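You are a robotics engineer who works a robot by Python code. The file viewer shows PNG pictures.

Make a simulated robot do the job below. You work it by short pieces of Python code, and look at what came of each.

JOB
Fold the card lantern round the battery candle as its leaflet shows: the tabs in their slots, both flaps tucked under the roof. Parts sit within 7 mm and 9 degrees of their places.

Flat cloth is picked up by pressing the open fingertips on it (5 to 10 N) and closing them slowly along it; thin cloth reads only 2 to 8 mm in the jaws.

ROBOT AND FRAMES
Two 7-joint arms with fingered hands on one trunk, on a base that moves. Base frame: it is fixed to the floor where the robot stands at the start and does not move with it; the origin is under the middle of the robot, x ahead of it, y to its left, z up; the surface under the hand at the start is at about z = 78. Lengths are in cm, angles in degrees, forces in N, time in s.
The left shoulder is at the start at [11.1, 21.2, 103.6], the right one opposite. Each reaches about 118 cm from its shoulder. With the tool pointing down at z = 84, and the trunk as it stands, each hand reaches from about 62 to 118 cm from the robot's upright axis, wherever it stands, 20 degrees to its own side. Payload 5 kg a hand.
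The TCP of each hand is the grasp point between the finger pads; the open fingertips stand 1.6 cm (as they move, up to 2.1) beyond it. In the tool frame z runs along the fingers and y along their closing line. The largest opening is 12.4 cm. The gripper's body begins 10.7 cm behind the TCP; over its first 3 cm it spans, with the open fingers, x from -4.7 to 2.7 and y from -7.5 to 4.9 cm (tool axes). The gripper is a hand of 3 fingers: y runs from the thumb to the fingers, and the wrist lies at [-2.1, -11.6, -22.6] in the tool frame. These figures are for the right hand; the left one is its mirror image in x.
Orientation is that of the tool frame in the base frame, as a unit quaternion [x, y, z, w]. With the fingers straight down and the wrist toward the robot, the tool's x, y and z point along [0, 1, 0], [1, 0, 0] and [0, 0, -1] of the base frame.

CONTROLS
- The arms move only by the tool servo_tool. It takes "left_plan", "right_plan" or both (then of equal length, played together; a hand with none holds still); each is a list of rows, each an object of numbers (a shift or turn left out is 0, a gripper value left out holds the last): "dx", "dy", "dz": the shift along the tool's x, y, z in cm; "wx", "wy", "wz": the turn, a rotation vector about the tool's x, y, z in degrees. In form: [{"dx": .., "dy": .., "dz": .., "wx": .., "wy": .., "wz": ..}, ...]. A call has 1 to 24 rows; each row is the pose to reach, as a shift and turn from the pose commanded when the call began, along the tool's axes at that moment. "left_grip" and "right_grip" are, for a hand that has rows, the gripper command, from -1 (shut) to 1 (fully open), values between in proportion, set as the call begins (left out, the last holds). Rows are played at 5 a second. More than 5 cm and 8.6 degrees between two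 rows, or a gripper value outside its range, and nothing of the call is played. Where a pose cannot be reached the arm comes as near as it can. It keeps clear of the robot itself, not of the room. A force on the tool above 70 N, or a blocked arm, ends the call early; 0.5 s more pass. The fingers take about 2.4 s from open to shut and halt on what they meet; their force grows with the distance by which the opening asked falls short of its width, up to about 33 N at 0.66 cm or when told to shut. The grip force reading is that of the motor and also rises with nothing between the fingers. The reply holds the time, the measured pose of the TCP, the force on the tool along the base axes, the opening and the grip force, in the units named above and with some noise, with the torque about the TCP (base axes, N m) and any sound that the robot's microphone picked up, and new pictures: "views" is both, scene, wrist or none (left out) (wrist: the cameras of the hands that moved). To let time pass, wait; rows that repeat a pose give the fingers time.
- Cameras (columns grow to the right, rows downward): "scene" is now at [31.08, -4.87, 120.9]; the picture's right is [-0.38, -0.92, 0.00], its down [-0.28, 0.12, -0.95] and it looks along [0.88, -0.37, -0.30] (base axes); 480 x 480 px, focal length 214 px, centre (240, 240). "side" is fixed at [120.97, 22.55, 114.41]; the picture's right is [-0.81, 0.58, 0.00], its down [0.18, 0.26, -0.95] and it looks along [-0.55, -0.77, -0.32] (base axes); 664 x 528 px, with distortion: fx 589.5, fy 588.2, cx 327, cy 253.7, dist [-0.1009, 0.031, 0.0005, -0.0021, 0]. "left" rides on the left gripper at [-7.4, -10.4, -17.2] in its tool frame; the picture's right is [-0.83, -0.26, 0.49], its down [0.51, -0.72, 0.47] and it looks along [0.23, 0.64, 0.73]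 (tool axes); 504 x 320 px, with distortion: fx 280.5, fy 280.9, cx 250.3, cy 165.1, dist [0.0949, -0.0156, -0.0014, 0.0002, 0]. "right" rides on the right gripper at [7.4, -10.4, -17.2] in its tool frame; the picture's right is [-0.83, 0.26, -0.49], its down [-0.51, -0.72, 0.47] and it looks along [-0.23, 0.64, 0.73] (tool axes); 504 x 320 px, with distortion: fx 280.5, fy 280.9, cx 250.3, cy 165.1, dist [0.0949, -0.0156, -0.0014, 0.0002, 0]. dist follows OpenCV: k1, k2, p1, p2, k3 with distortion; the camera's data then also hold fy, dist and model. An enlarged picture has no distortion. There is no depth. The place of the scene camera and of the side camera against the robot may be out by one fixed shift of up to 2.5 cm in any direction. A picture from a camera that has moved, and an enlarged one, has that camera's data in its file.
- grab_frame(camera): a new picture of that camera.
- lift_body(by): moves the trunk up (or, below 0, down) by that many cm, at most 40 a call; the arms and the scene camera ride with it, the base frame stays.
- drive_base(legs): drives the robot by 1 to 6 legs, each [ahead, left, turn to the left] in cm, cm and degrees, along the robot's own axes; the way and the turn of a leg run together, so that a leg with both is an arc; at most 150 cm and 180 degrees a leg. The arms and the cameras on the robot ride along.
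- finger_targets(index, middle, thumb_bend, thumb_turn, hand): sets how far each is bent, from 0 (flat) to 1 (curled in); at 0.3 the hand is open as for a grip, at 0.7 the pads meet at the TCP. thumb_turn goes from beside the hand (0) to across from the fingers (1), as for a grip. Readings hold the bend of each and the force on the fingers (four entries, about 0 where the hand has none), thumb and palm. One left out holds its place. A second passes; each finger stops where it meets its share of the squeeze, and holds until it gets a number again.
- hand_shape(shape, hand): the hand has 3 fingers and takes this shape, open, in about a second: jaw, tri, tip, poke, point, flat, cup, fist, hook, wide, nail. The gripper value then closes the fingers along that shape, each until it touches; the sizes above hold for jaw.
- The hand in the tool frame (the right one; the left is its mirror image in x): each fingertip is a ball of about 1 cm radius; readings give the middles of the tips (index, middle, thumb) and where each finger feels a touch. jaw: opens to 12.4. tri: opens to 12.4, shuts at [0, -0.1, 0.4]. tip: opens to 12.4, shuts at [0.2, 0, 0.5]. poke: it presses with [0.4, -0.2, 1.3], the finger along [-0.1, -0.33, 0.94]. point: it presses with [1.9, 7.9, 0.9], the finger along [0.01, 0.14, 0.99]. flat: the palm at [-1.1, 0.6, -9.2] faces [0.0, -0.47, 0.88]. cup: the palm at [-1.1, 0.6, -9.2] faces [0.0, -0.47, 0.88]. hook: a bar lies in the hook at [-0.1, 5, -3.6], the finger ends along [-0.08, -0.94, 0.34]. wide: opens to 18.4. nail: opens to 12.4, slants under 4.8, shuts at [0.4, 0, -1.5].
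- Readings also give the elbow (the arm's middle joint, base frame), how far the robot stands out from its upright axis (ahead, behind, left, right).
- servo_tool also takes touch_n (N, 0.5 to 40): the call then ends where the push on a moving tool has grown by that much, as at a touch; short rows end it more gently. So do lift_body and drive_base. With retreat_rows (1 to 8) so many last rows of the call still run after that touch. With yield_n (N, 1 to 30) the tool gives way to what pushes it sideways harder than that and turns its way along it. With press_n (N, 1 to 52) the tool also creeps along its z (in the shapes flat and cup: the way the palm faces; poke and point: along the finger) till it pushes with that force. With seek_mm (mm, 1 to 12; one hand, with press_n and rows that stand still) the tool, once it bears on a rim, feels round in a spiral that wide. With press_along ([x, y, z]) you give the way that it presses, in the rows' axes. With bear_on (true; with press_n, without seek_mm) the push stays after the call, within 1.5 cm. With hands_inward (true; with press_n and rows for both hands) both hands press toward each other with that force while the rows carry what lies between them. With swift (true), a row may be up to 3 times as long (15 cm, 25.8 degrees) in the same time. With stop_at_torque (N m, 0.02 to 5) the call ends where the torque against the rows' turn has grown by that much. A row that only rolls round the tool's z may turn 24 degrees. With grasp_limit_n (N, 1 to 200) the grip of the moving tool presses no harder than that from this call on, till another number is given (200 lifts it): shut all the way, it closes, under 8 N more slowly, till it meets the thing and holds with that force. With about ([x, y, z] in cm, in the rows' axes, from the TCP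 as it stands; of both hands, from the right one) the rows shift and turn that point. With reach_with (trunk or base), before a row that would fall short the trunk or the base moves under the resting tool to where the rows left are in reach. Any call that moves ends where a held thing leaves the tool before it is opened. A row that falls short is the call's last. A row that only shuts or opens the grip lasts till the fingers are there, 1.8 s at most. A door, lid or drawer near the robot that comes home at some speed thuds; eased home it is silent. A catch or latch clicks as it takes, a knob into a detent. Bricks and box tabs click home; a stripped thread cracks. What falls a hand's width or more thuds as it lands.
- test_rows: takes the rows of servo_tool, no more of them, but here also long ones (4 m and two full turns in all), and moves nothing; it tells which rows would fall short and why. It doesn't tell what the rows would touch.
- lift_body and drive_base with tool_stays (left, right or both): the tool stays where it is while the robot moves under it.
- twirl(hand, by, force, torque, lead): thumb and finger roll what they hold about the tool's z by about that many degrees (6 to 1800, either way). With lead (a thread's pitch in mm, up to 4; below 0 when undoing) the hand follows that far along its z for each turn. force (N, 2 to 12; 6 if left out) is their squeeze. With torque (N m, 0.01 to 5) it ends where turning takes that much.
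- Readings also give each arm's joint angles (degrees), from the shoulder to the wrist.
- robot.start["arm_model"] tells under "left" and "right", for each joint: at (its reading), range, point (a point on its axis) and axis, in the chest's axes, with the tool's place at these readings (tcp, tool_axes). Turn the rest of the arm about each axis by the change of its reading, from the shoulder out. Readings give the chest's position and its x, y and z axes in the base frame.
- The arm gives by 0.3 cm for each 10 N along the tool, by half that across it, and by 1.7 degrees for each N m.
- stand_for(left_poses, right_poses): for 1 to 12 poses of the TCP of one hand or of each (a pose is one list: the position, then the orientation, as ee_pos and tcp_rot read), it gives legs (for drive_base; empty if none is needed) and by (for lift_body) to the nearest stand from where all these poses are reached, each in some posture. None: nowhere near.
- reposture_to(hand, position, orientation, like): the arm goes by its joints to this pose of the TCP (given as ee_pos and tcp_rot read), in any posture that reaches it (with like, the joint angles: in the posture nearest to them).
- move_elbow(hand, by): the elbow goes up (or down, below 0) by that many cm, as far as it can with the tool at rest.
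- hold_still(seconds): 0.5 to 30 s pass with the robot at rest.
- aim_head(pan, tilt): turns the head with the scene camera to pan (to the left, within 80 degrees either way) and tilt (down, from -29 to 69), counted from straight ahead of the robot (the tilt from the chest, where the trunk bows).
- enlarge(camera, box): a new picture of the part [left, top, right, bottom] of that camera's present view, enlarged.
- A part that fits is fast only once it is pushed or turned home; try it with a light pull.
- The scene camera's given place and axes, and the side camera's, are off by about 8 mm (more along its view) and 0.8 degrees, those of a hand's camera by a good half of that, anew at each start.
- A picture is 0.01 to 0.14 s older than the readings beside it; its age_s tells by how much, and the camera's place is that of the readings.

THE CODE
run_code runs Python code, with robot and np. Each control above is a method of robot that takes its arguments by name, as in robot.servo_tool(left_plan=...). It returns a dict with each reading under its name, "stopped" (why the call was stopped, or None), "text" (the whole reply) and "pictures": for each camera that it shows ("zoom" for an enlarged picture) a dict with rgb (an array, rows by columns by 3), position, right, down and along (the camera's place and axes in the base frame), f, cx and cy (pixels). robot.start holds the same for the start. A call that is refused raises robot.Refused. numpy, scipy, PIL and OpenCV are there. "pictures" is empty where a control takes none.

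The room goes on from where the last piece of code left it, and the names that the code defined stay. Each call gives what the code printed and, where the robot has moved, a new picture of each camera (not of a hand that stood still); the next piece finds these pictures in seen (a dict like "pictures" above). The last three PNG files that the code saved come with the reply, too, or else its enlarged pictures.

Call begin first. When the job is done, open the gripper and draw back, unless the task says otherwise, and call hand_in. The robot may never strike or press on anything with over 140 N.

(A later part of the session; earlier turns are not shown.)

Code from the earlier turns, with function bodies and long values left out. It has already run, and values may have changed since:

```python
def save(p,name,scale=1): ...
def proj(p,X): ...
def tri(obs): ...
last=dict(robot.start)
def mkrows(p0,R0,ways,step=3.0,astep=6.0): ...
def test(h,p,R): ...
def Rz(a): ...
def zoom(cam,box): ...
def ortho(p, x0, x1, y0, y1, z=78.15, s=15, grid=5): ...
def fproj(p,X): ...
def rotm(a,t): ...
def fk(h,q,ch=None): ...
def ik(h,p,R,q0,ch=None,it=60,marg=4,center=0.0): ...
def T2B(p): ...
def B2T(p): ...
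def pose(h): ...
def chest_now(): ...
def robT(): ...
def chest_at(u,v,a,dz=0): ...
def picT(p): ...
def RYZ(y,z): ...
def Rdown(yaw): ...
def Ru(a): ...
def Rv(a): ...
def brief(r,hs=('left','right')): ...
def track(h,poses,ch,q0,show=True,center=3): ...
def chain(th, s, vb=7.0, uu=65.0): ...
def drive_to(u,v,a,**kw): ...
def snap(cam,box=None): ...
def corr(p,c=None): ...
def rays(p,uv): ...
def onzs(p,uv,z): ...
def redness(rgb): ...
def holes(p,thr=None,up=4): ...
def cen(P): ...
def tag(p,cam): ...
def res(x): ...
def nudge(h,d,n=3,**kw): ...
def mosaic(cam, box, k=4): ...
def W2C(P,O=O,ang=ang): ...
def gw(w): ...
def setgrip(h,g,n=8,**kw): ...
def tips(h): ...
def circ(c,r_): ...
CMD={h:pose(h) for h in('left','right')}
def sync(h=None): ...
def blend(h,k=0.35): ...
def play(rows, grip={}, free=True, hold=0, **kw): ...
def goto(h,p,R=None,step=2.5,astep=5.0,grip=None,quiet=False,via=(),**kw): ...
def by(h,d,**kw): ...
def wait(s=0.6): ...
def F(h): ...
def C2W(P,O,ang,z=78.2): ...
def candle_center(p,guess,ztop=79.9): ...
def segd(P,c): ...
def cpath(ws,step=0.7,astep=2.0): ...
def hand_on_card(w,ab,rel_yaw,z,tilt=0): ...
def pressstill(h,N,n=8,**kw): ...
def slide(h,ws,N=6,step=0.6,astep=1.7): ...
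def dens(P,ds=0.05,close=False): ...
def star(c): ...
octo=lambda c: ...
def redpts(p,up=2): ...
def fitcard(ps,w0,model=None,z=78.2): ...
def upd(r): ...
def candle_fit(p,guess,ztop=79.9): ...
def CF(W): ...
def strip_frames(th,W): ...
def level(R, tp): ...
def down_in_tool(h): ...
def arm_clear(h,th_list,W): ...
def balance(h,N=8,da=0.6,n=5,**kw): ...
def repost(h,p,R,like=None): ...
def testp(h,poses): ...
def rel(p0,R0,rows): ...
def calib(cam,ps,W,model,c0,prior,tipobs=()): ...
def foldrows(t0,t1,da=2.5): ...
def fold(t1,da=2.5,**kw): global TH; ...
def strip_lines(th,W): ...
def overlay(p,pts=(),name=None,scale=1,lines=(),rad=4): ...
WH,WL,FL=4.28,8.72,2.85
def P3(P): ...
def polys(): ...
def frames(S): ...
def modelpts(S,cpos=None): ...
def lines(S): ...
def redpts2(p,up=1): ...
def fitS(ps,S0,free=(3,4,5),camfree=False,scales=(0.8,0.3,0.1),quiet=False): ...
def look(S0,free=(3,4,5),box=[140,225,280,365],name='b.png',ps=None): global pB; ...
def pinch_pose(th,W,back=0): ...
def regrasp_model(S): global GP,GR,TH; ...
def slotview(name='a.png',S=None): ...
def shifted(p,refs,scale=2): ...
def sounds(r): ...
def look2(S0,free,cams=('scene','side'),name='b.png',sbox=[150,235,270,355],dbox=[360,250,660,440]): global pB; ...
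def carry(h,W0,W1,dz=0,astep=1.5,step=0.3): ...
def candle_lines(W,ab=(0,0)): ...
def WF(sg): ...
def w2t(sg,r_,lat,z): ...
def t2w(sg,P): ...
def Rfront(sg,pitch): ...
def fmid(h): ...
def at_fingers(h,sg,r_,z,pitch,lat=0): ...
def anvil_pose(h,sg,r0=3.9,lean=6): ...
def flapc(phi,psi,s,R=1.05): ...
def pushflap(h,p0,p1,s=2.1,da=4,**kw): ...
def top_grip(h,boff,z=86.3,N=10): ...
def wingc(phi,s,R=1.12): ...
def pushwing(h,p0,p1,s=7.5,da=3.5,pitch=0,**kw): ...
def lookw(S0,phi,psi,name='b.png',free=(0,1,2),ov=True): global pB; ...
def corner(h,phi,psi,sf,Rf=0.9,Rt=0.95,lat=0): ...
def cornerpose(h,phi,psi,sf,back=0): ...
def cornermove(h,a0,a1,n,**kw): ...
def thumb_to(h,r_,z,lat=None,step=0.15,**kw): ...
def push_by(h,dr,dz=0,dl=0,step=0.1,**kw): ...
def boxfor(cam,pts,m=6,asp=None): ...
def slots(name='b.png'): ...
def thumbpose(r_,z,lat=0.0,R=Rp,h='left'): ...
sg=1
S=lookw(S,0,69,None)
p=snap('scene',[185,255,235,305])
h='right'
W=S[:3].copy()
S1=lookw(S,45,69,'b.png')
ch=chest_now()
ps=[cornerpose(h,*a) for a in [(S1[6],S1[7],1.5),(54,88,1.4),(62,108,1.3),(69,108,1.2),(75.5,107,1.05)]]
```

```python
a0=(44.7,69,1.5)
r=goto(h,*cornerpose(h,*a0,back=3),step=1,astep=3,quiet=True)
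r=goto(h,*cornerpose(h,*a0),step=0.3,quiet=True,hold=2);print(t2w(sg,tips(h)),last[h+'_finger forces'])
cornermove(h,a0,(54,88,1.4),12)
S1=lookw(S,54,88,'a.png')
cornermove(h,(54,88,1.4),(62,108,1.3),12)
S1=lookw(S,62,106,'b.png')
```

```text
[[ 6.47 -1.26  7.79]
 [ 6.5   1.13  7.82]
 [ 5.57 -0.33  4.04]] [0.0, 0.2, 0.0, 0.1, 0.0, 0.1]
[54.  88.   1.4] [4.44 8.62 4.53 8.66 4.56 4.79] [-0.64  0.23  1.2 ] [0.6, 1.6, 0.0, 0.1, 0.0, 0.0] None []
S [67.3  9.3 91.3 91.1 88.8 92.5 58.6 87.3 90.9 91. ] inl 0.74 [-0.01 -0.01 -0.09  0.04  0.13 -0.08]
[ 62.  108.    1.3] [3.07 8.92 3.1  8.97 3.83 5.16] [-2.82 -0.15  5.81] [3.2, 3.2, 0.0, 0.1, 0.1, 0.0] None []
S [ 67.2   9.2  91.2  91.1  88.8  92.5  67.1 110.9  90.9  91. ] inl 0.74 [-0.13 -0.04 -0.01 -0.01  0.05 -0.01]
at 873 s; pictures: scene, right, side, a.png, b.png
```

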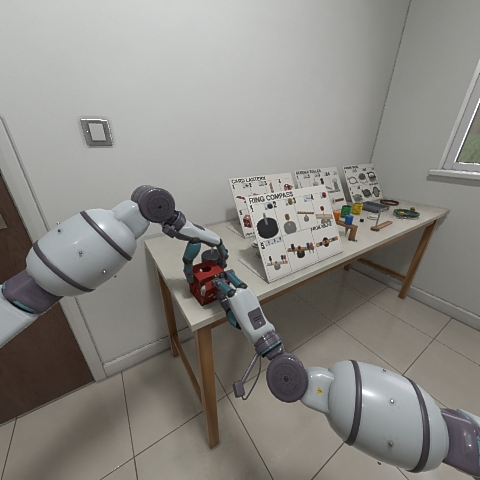

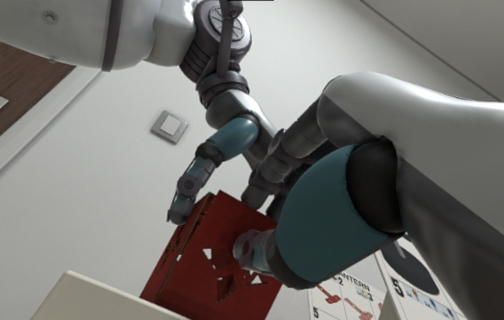

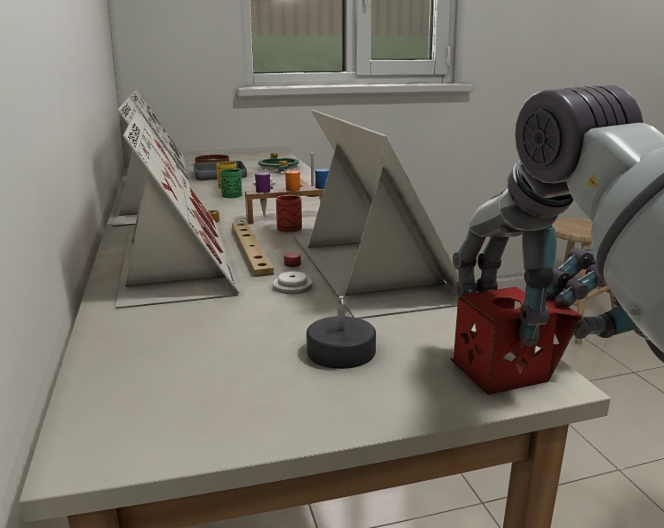

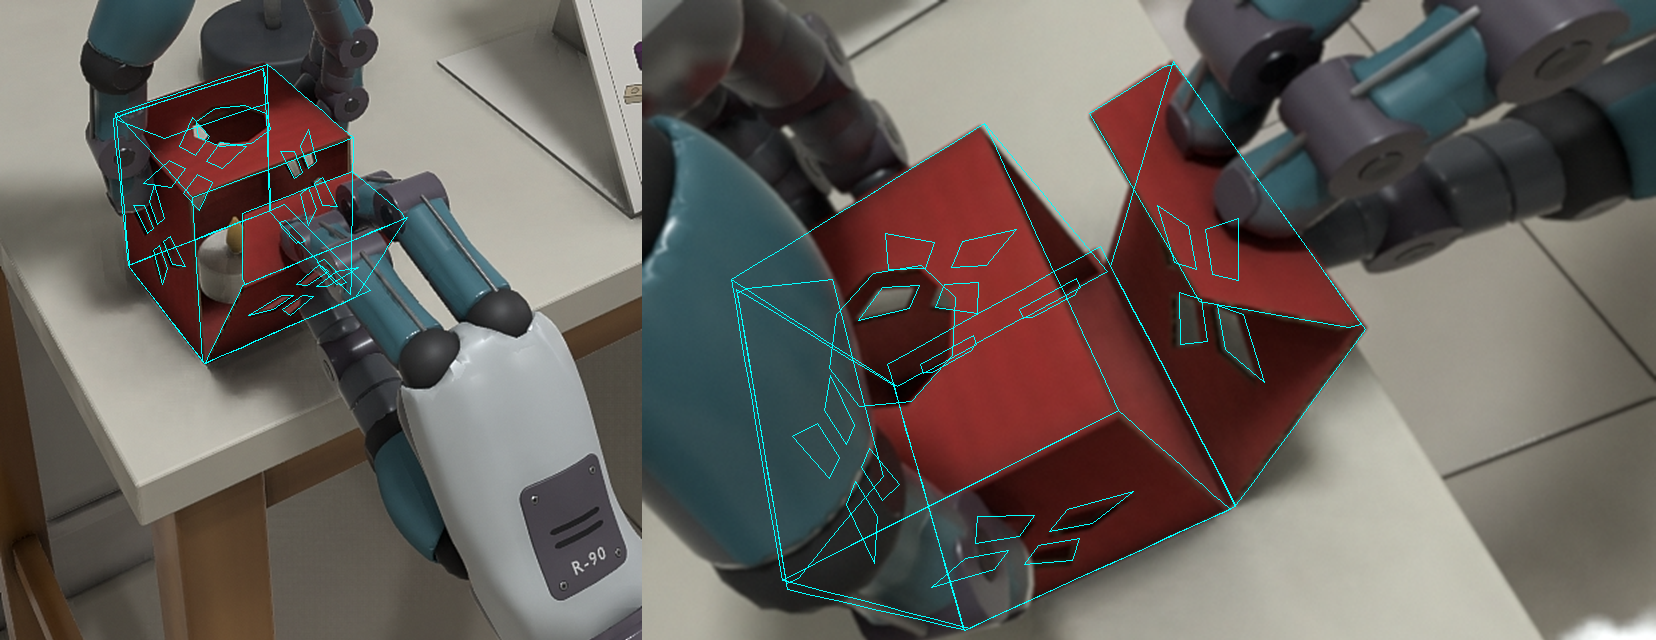

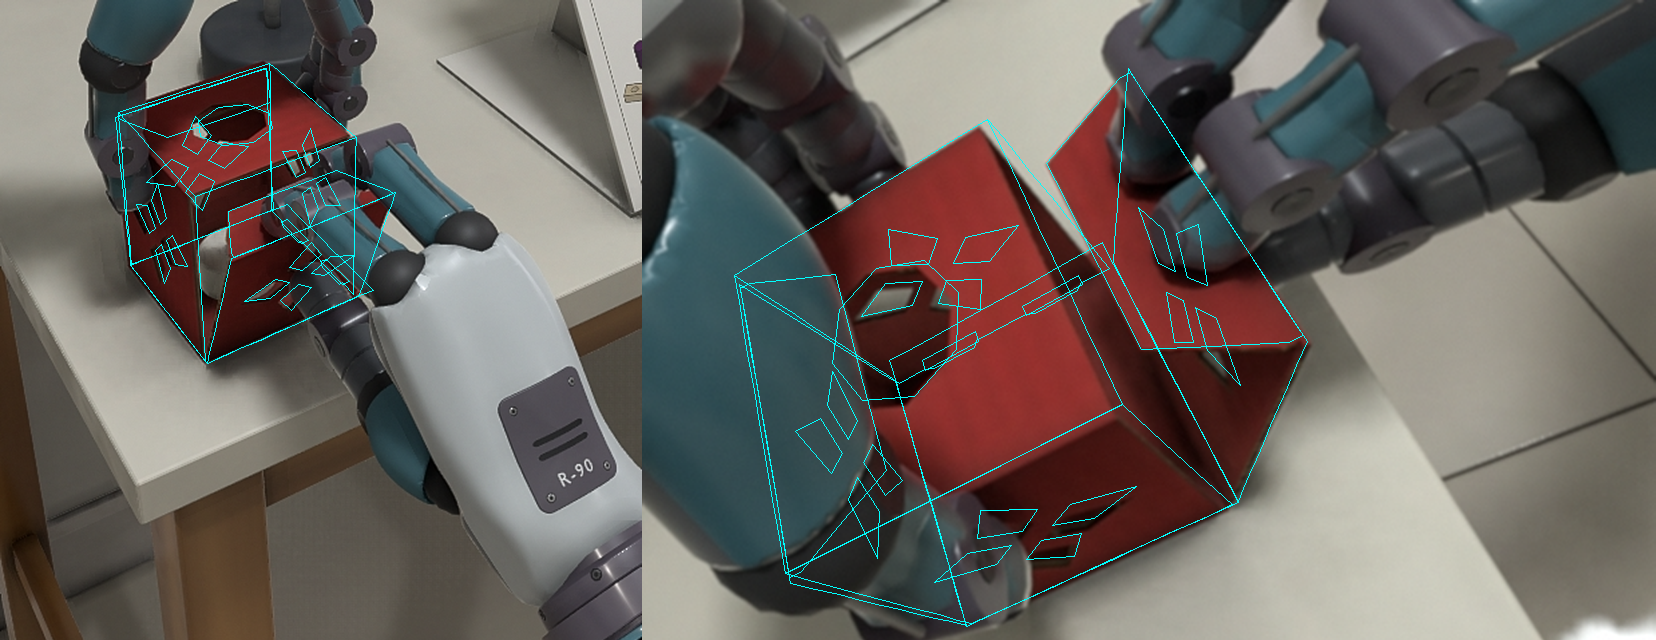

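```python
print(corner(h,69,109,0.6),corner(h,76,107,0.9))
r=goto(h,*cornerpose(h,69,109,0.6),step=0.08,astep=0.6,free=False,hold=3,quiet=True);print(t2w(sg,tips(h))[:,[0,2]].ravel(),F(h),last[h+'_finger forces'])
S1=lookw(S,70,108,'b.png')
def tipof(S1):
    f,t=np.radians(S1[6]),np.radians(S1[6]+S1[7]);return WL*np.array([np.cos(f),np.sin(f)])+FL*np.array([np.cos(t),np.sin(t)])
print(tipof(S1))
```

```text
(array([2.56, 9.06]), np.float64(4.839613684170527), np.float64(5.969999999999937)) (array([1.16, 9.31]), np.float64(16.32749033196431), np.float64(6.059999999999935))
[2.53 9.06 2.49 9.   3.02 5.23] [-2.06  0.12  4.71] [2.7, 2.2, 0.1, 0.0, 0.1, 0.0]
S [ 67.2   9.2  91.4  91.1  88.8  92.5  70.6 115.9  90.9  91. ] inl 0.73 [-0.12 -0.04 -0.06  0.    0.06 -0.03]
[0.07 7.9 ]
at 876 s; pictures: scene, right, side, b.png
```

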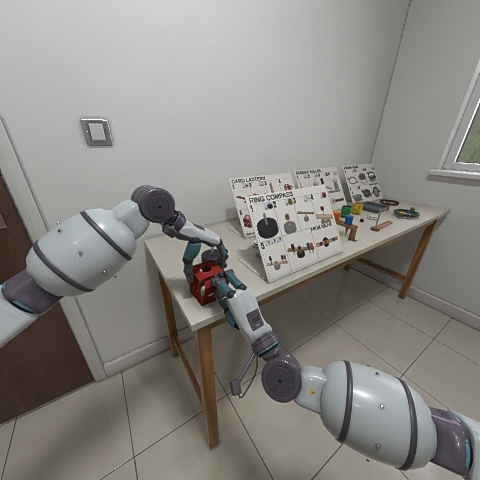

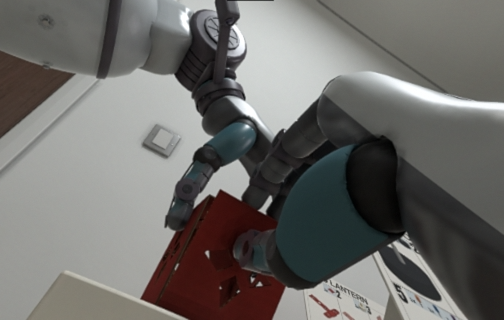

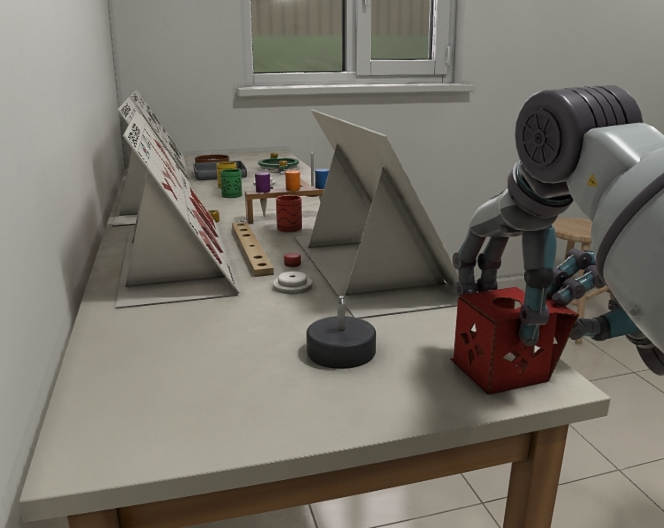

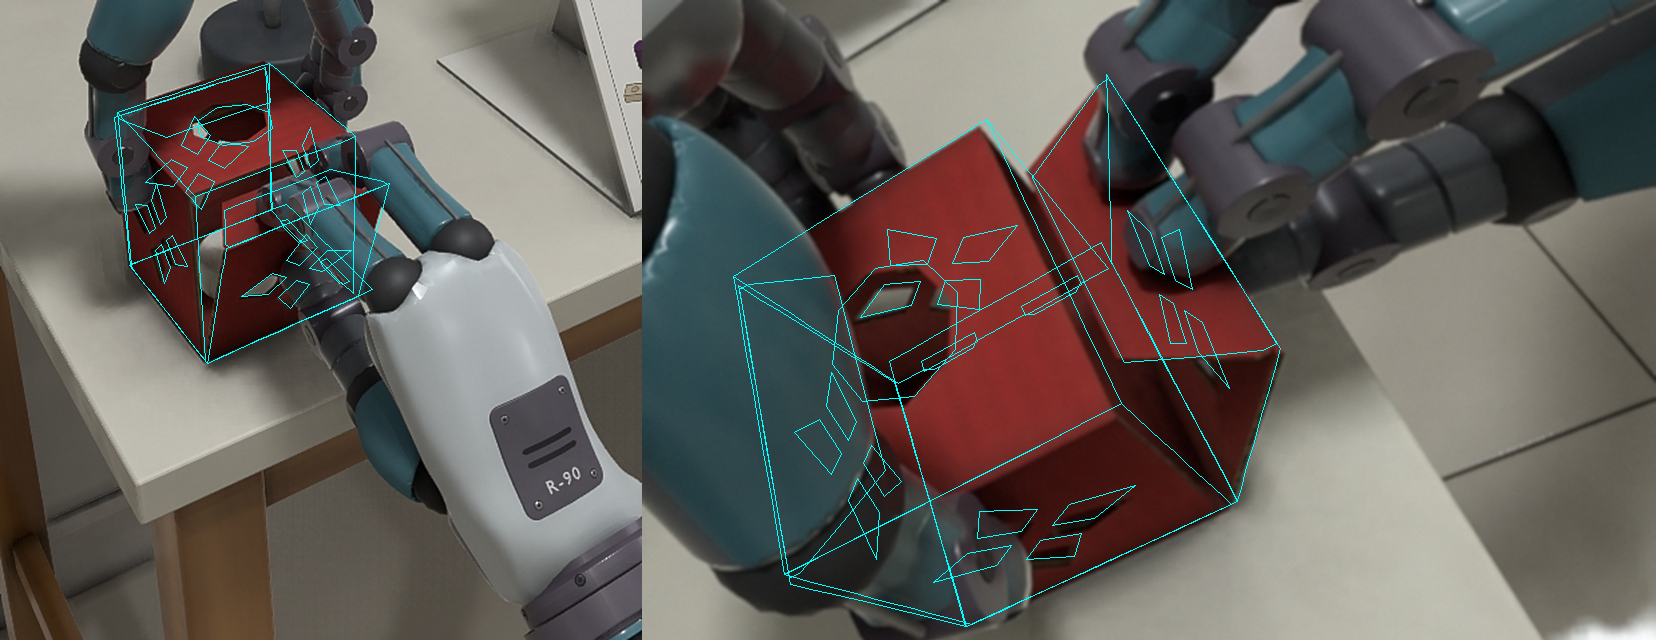

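```python
r=goto(h,*at_fingers(h,sg,1.5,9.45,8.5),step=0.08,astep=0.6,free=False,hold=3,quiet=True);print(t2w(sg,tips(h))[:,[0,2]].ravel(),F(h),last[h+'_finger forces'])
S1=lookw(S,77,110,'b.png',ov=False);print(tipof(S1),last[h+'_bend'])
```

```text
[1.49 9.42 1.47 9.41 2.29 5.86] [-2.57 -0.56  3.79] [2.1, 1.8, 0.0, 0.0, 3.6, 0.1]
S [ 67.2   9.2  91.   91.1  88.8  92.5  78.8 124.   90.9  91. ] inl 0.72 [-0.18 -0.07  0.2  -0.11 -0.03 -0.  ]
[-0.94  7.45] [0.64, 0.64, 0.64, 1.0]
at 879 s; pictures: scene, right, side, b.png
```

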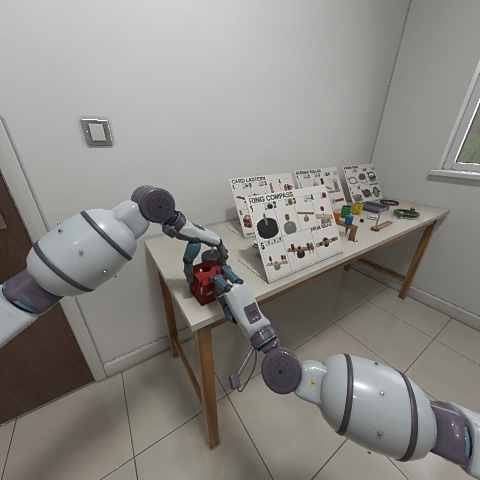

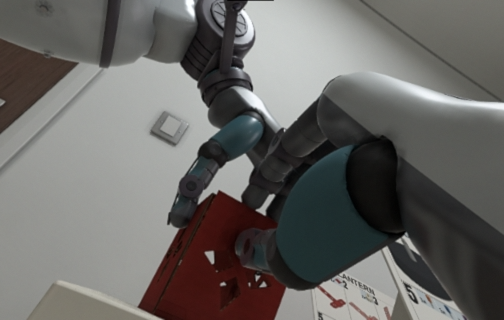

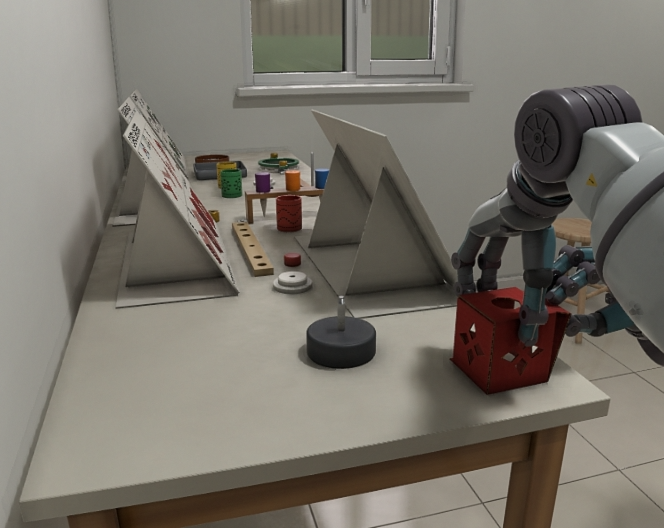

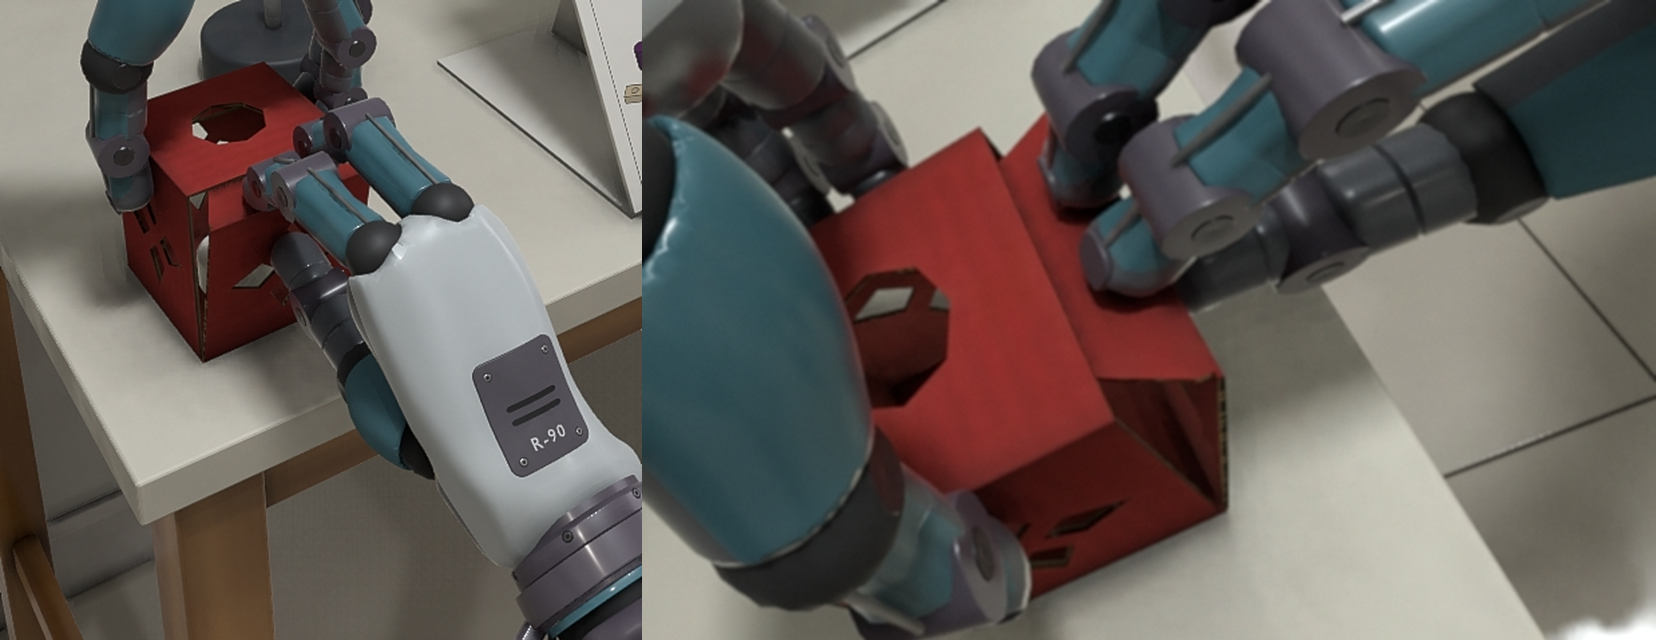

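```python
r=upd(robot.finger_targets(index=0.55,middle=0.55,hand='right'))
print(t2w(sg,tips(h)),F(h),last[h+'_finger forces'],last[h+'_bend'],sounds(r))
S1=lookw(S,79,95,'b.png',ov=False);print(tipof(S1))
```

```text
[[ 1.18 -1.21 10.53]
 [ 1.17  1.22 10.62]
 [ 2.16 -0.33  5.81]] [-0.87 -0.22  0.52] [0.0, 0.0, 0.0, 0.0, 0.6, 0.0] [0.56, 0.56, 0.65, 1.0] []
S [67.1  9.2 90.9 91.1 88.8 92.5 80.2 95.1 90.9 91. ] inl 0.74 [-0.19 -0.1   0.14 -0.08 -0.07 -0.01]
[-1.36  8.83]
at 880 s; pictures: scene, right, side, b.png
```

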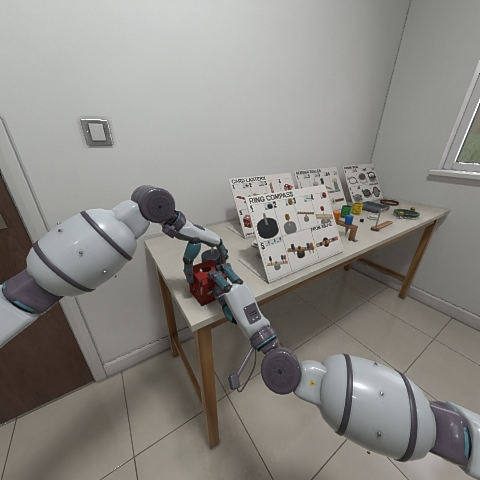

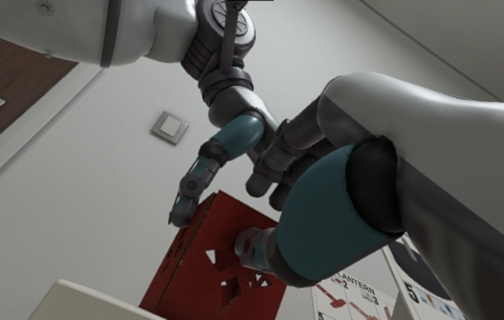

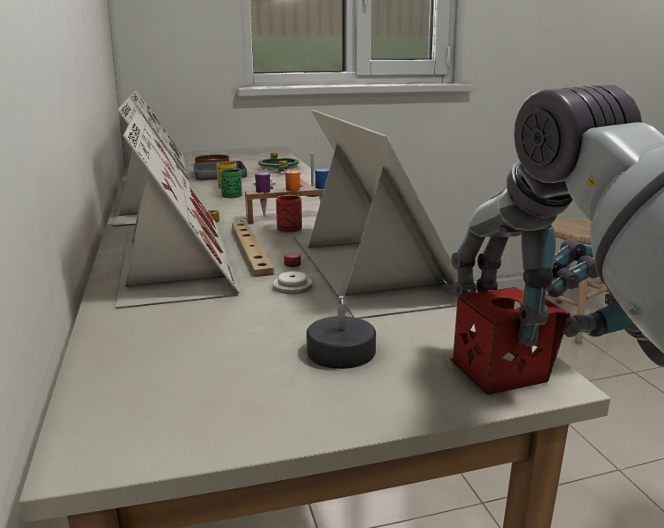

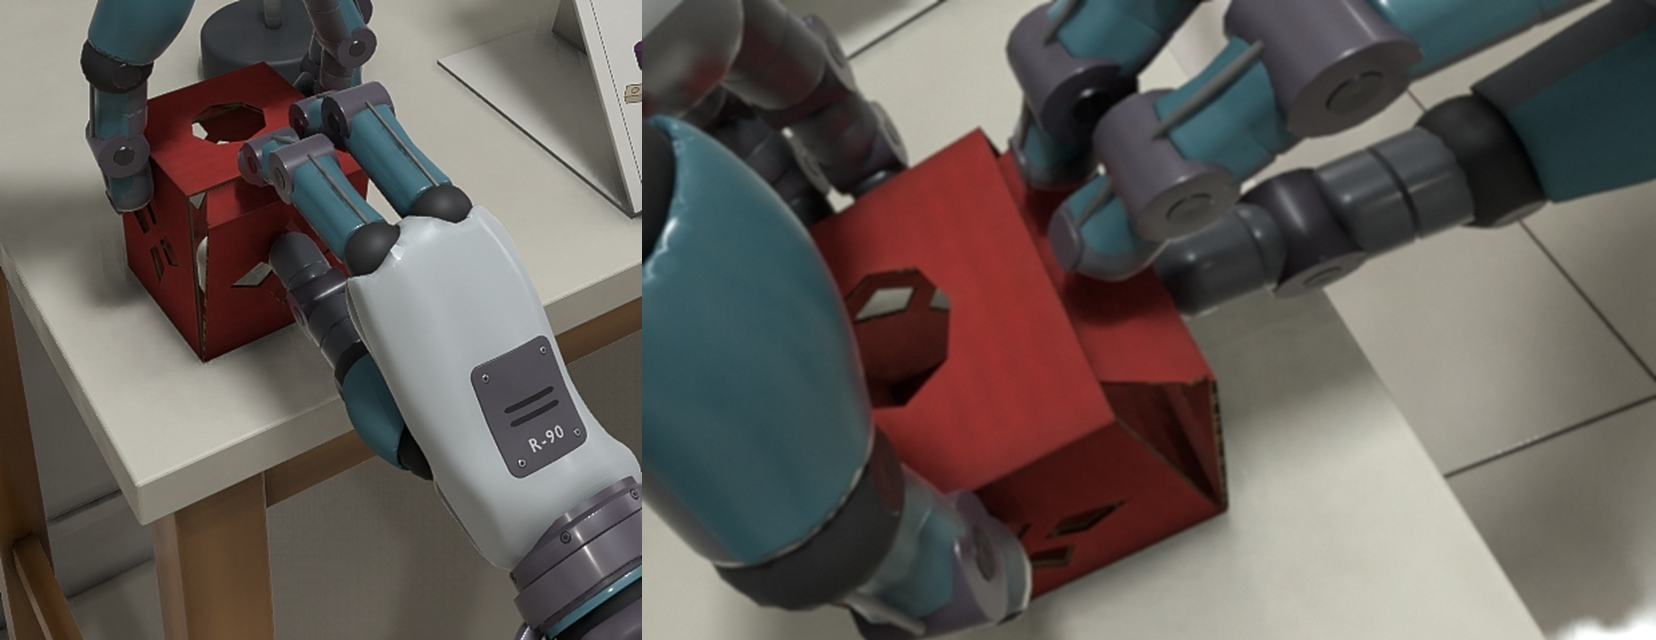

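```python
r=setgrip('left',-1,n=3,grasp_limit_n=14)
push_by(h,0.1,1.8,dl=0.3,step=0.2)
for i in range(10):
    r=push_by(h,-0.2,0.02,step=0.07)
    if last[h+'_finger forces'][4]>3.5 or sounds(r) or r['stopped']:break
S1=lookw(S,88,91,'b.png',ov=False)
```

```text
[2.51 0.05 7.62] F [-0.4   0.16 -0.41] ff [0.0, 0.0, 0.1, 0.0, 0.2, 0.0] | other [-0.34 -0.5   3.43] None []
[ 2.14 -0.09  7.72] F [ 0.38 -0.16 -0.36] ff [0.1, 0.0, 0.0, 0.0, 0.5, 0.0] | other [-0.6  -0.47  3.92] None []
[ 1.94 -0.07  7.75] F [ 0.27 -0.05 -0.31] ff [0.0, 0.0, 0.0, 0.0, 0.2, 0.0] | other [-0.27 -0.5   3.86] None []
[1.66 0.01 7.68] F [ 0.32  0.07 -0.1 ] ff [0.1, 0.1, 0.0, 0.0, 0.3, 0.0] | other [-0.25 -0.8   3.54] None []
[ 1.51 -0.02  7.65] F [ 1.21 -0.1  -0.34] ff [0.0, 0.1, 0.0, 0.0, 1.5, 0.0] | other [-0.85 -0.23  3.23] None []
[ 1.44 -0.12  7.74] F [ 2.11  0.03 -0.22] ff [0.0, 0.0, 0.0, 0.0, 2.7, 0.1] | other [-1.57  0.21  3.13] None []
[ 1.2  -0.04  7.65] F [ 2.63 -0.11 -0.42] ff [0.0, 0.2, 0.0, 0.0, 2.2, 0.0] | other [-1.79 -0.1   3.62] None []
[ 0.9  -0.07  7.79] F [ 2.88 -0.13 -0.52] ff [0.1, 0.0, 0.1, 0.0, 3.0, 0.0] | other [-2.13  0.07  3.31] None []
[ 0.87 -0.14  7.68] F [ 5.   -0.22 -0.64] ff [0.1, 0.0, 0.1, 0.1, 4.8, 0.0] | other [-3.81  0.46  3.11] None []
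S [ 67.4   9.2  90.9  91.1  88.8  92.5  87.9 100.5  90.9  91. ] inl 0.71 [-0.07 -0.05 -0.07  0.04  0.06 -0.01]
at 894 s; pictures: scene, right, side, b.png
```

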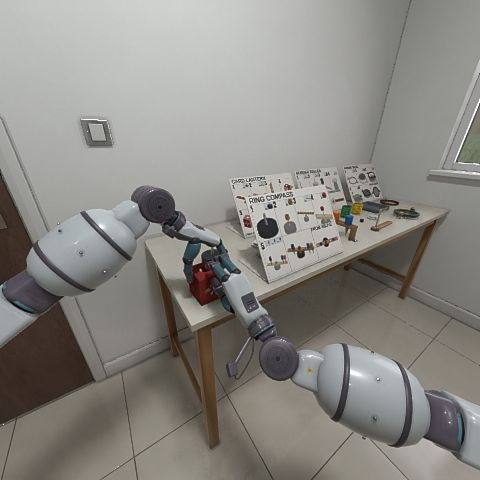

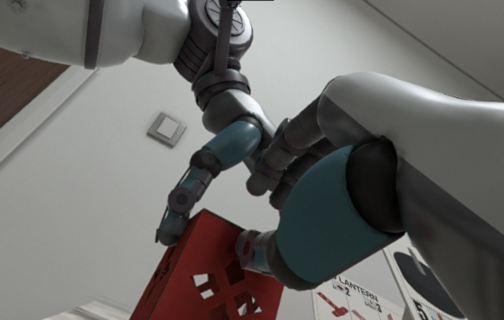

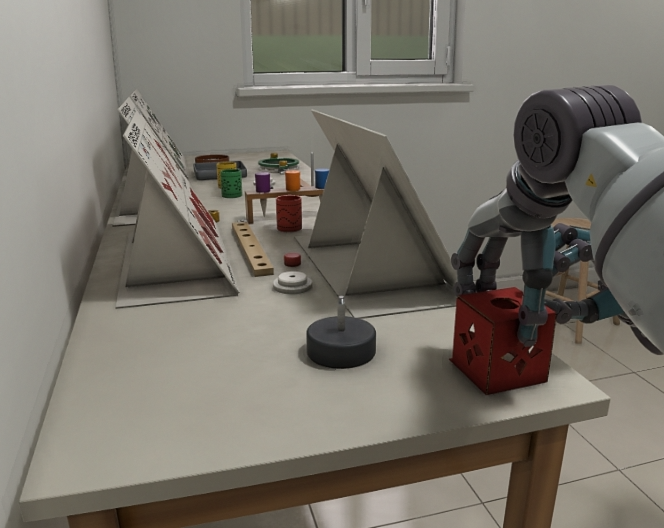

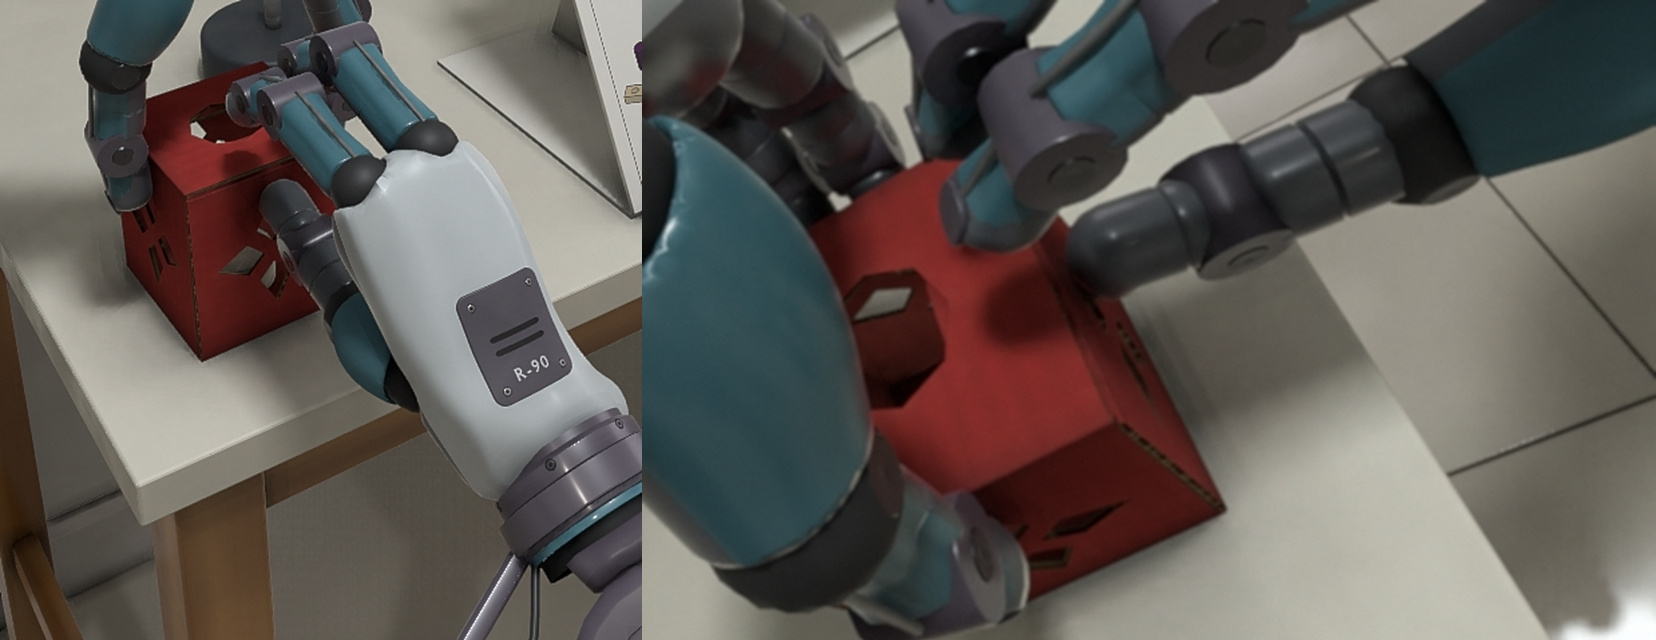

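```python
for i in range(3):
    r=push_by(h,-0.12,0.0,step=0.06)
    if last[h+'_finger forces'][4]>6.3 or sounds(r) or r['stopped']:break
a=snap('left',[270,190,390,290])['rgb']
for i in range(3): r=push_by(h,0.3,0.0,step=0.08)
r=push_by(h,4,0.0,step=0.6)
r=setgrip('left',-1,n=3,grasp_limit_n=8)
b=snap('left',[270,190,390,290])['rgb']
r=upd(robot.hold_still(seconds=15));print(sounds(r))
c=snap('left',[270,190,390,290])['rgb']
save(np.hstack([a,b,c]),'a.png')
S1=lookw(S,90,90,'b.png',ov=False)
```

```text
[ 0.81 -0.15  7.72] F [ 6.48 -0.18 -0.71] ff [0.0, 0.1, 0.1, 0.0, 6.7, 0.0] | other [-6.3   0.08  2.86] None []
[0.86 0.08 7.83] F [ 2.52  0.   -0.49] ff [0.0, 0.1, 0.1, 0.0, 2.6, 0.0] | other [-3.56  0.06  3.28] None []
[1.2  0.01 7.64] F [ 0.26  0.08 -0.01] ff [0.0, 0.0, 0.0, 0.0, 0.0, 0.0] | other [-1.03 -0.58  3.34] None []
[1.52 0.02 7.75] F [ 0.03  0.14 -0.17] ff [0.1, 0.0, 0.0, 0.0, 0.0, 0.1] | other [-0.55 -0.24  2.76] None []
[ 5.56 -0.07  7.76] F [ 0.34 -0.02  0.08] ff [0.1, 0.0, 0.0, 0.0, 0.1, 0.0] | other [-0.34 -0.01  2.52] None []
[]
S [67.3  9.3 91.3 91.1 88.8 92.5 91.  98.1 90.9 91. ] inl 0.79 [-0.04 -0.01 -0.15  0.06  0.12 -0.08]
at 918 s; pictures: scene, right, side, a.png, b.png
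```

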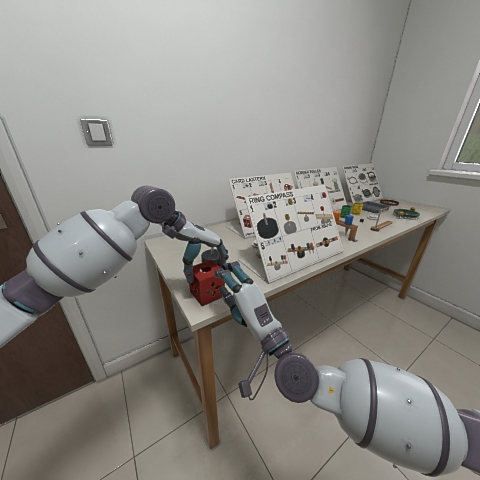

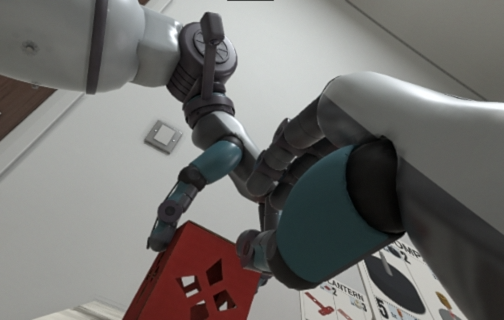

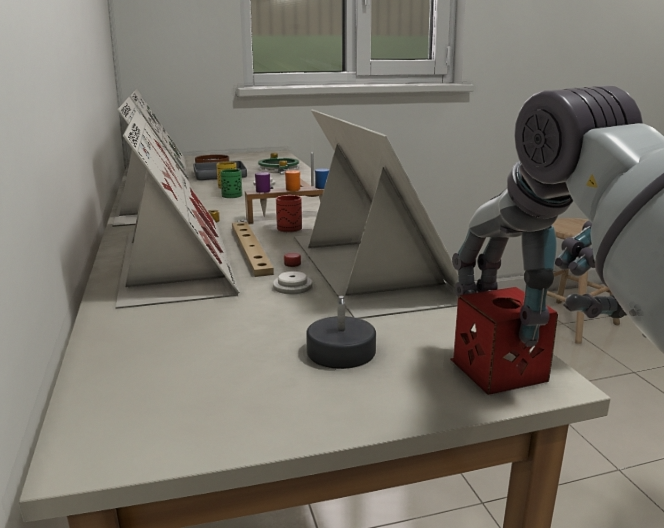

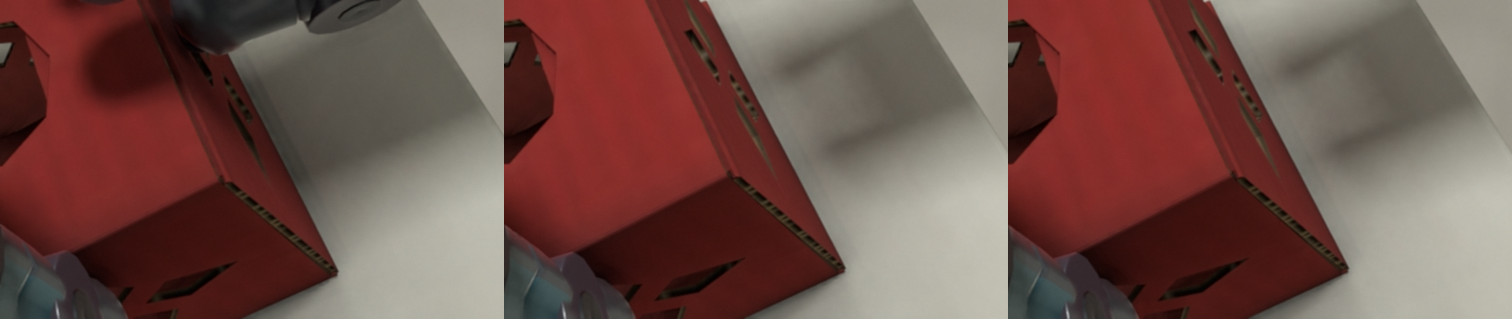

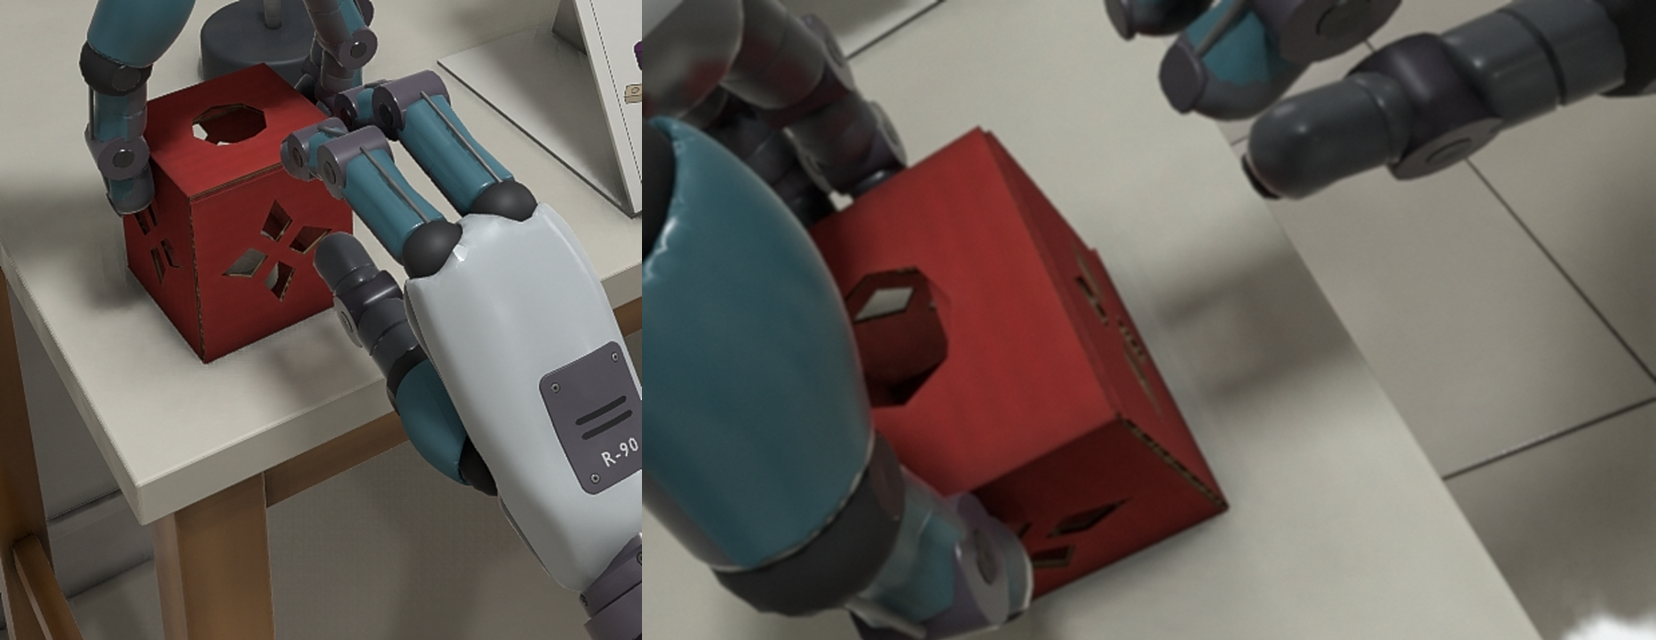

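```python
r=push_by(h,9,0.0,step=1.5)
for i in range(4):
    if F('left')[2]<0.9:break
    r=by('left',[0,0,0.08],step=0.05,free=False,hold=2,quiet=True);print(F('left'))
r=setgrip('left',gw(8.6),n=5);print(sounds(r));r=setgrip('left',gw(11.5),n=6);print(sounds(r),t2w(sg,tips('left')))
r=by('left',[0,0,5],step=0.8,quiet=True,touch_n=3);print(r['stopped']);r=by('left',[0,0,5],step=1.5,quiet=True)
S0=S.copy();S0[6]=91;S0[7]=88;S0[8]=91;S0[9]=88
pB=[snap('scene',[178,255,238,315]),snap('left',[240,130,400,260]),snap('side',[440,275,570,400]),snap('right')]
S=fitS(pB,S0,free=(0,1,2,3,4,5,6,8),camfree=True,scales=(0.6,0.3,0.15,0.08));W=S[:3].copy()
save(pB[0]['rgb'],'a.png');save(pB[2]['rgb'],'b.png')
```

```text
[14.48 -0.04  7.71] F [ 0.46  0.07 -0.39] ff [0.0, 0.1, 0.0, 0.1, 0.0, 0.0] | other [ 0.4  -0.13  2.53] None []
[-0.23  0.29  1.27]
[-0.56 -0.12  0.86]
[]
[] [[-3.7   7.22  7.29]
 [-6.23  7.18  7.34]
 [-4.71 -6.31  7.52]]
None
S [67.4  9.1 91.3 90.4 89.6 91.9 91.4 88.  90.9 88. ] inl 0.92 [-0.08  0.05 -0.15 -0.03  0.21 -0.06 -0.06  0.15]
at 929 s; pictures: scene, right, left, side, a.png, b.png
```

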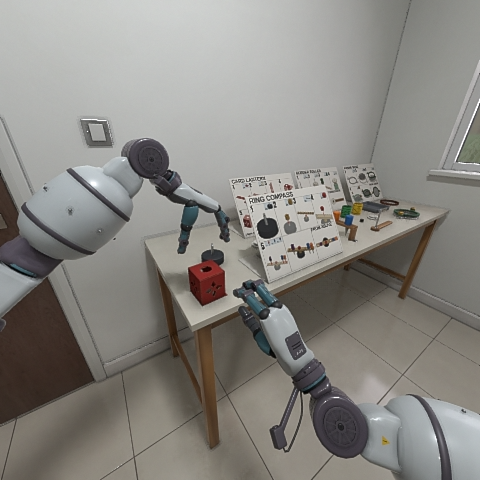

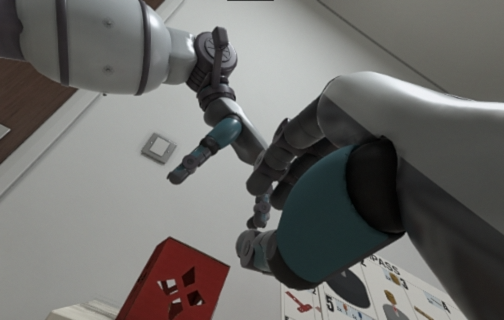

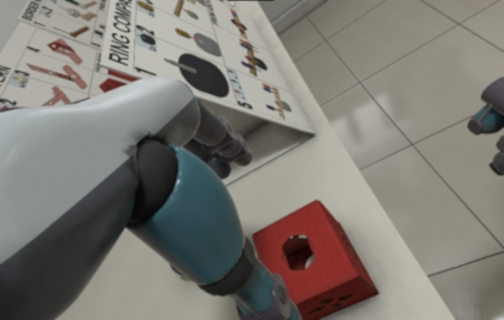

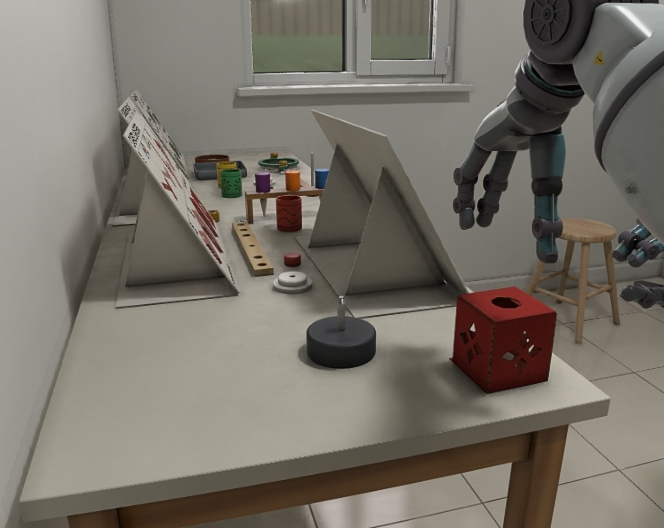

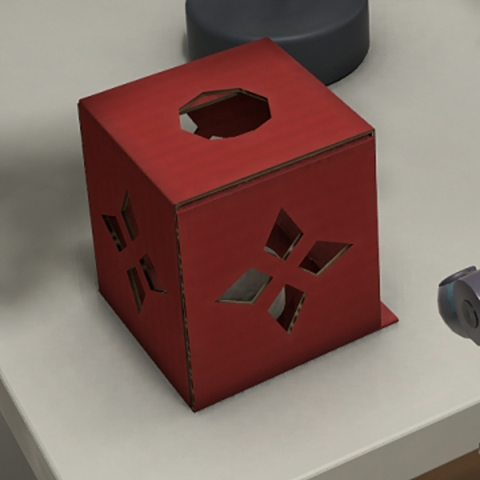

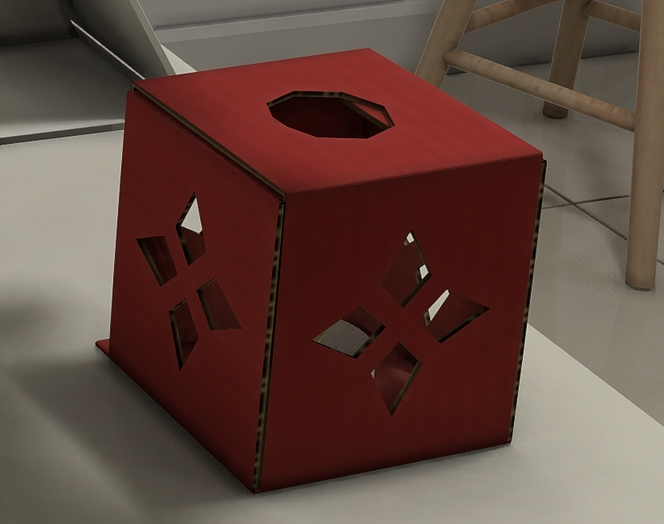

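```python
r=setgrip('left',gw(2.0),n=10)
Rl=Ru(20)*Rdown(-89);print(Rl.as_matrix().round(2))
cam=np.array([W[0],W[1],114.]);pt=cam-Rl.apply([-7.4,-10.4,-17.2]);print(pt)
r=test('left',pt,Rl)
out=track('left',mkrows(*CMD['left'],[(pt,Rl)],4,7),chest_now(),last['left_joint angles'],center=0)
```

```text
[[ 1.    0.02  0.  ]
 [ 0.02 -0.94  0.34]
 [ 0.01 -0.34 -0.94]]
[75.    5.29 94.32]
every row is in reach
left fingertips at the last pose, as now bent (base frame): [[70.9, -21.9, 93.2], [73.2, -22.7, 93.2], [73.0, -18.7, 94.7]]
[70.1  7.6 95.4] q [113.  34. -48.  88.  78. -92.  -7.] err 0.00 elb [63. 53. 96.] wr [ 72.  17. 119.]
[72.5  6.4 94.8] q [117.  30. -52.  79.  77. -96. -10.] err 0.00 elb [63. 50. 99.] wr [ 74.  13. 119.]
[75.   5.3 94.3] q [ 121.   26.  -55.   69.   75. -100.  -15.] err 0.00 elb [ 62.  46. 101.] wr [ 77.   9. 119.]
at 933 s; pictures: scene, left, side
```

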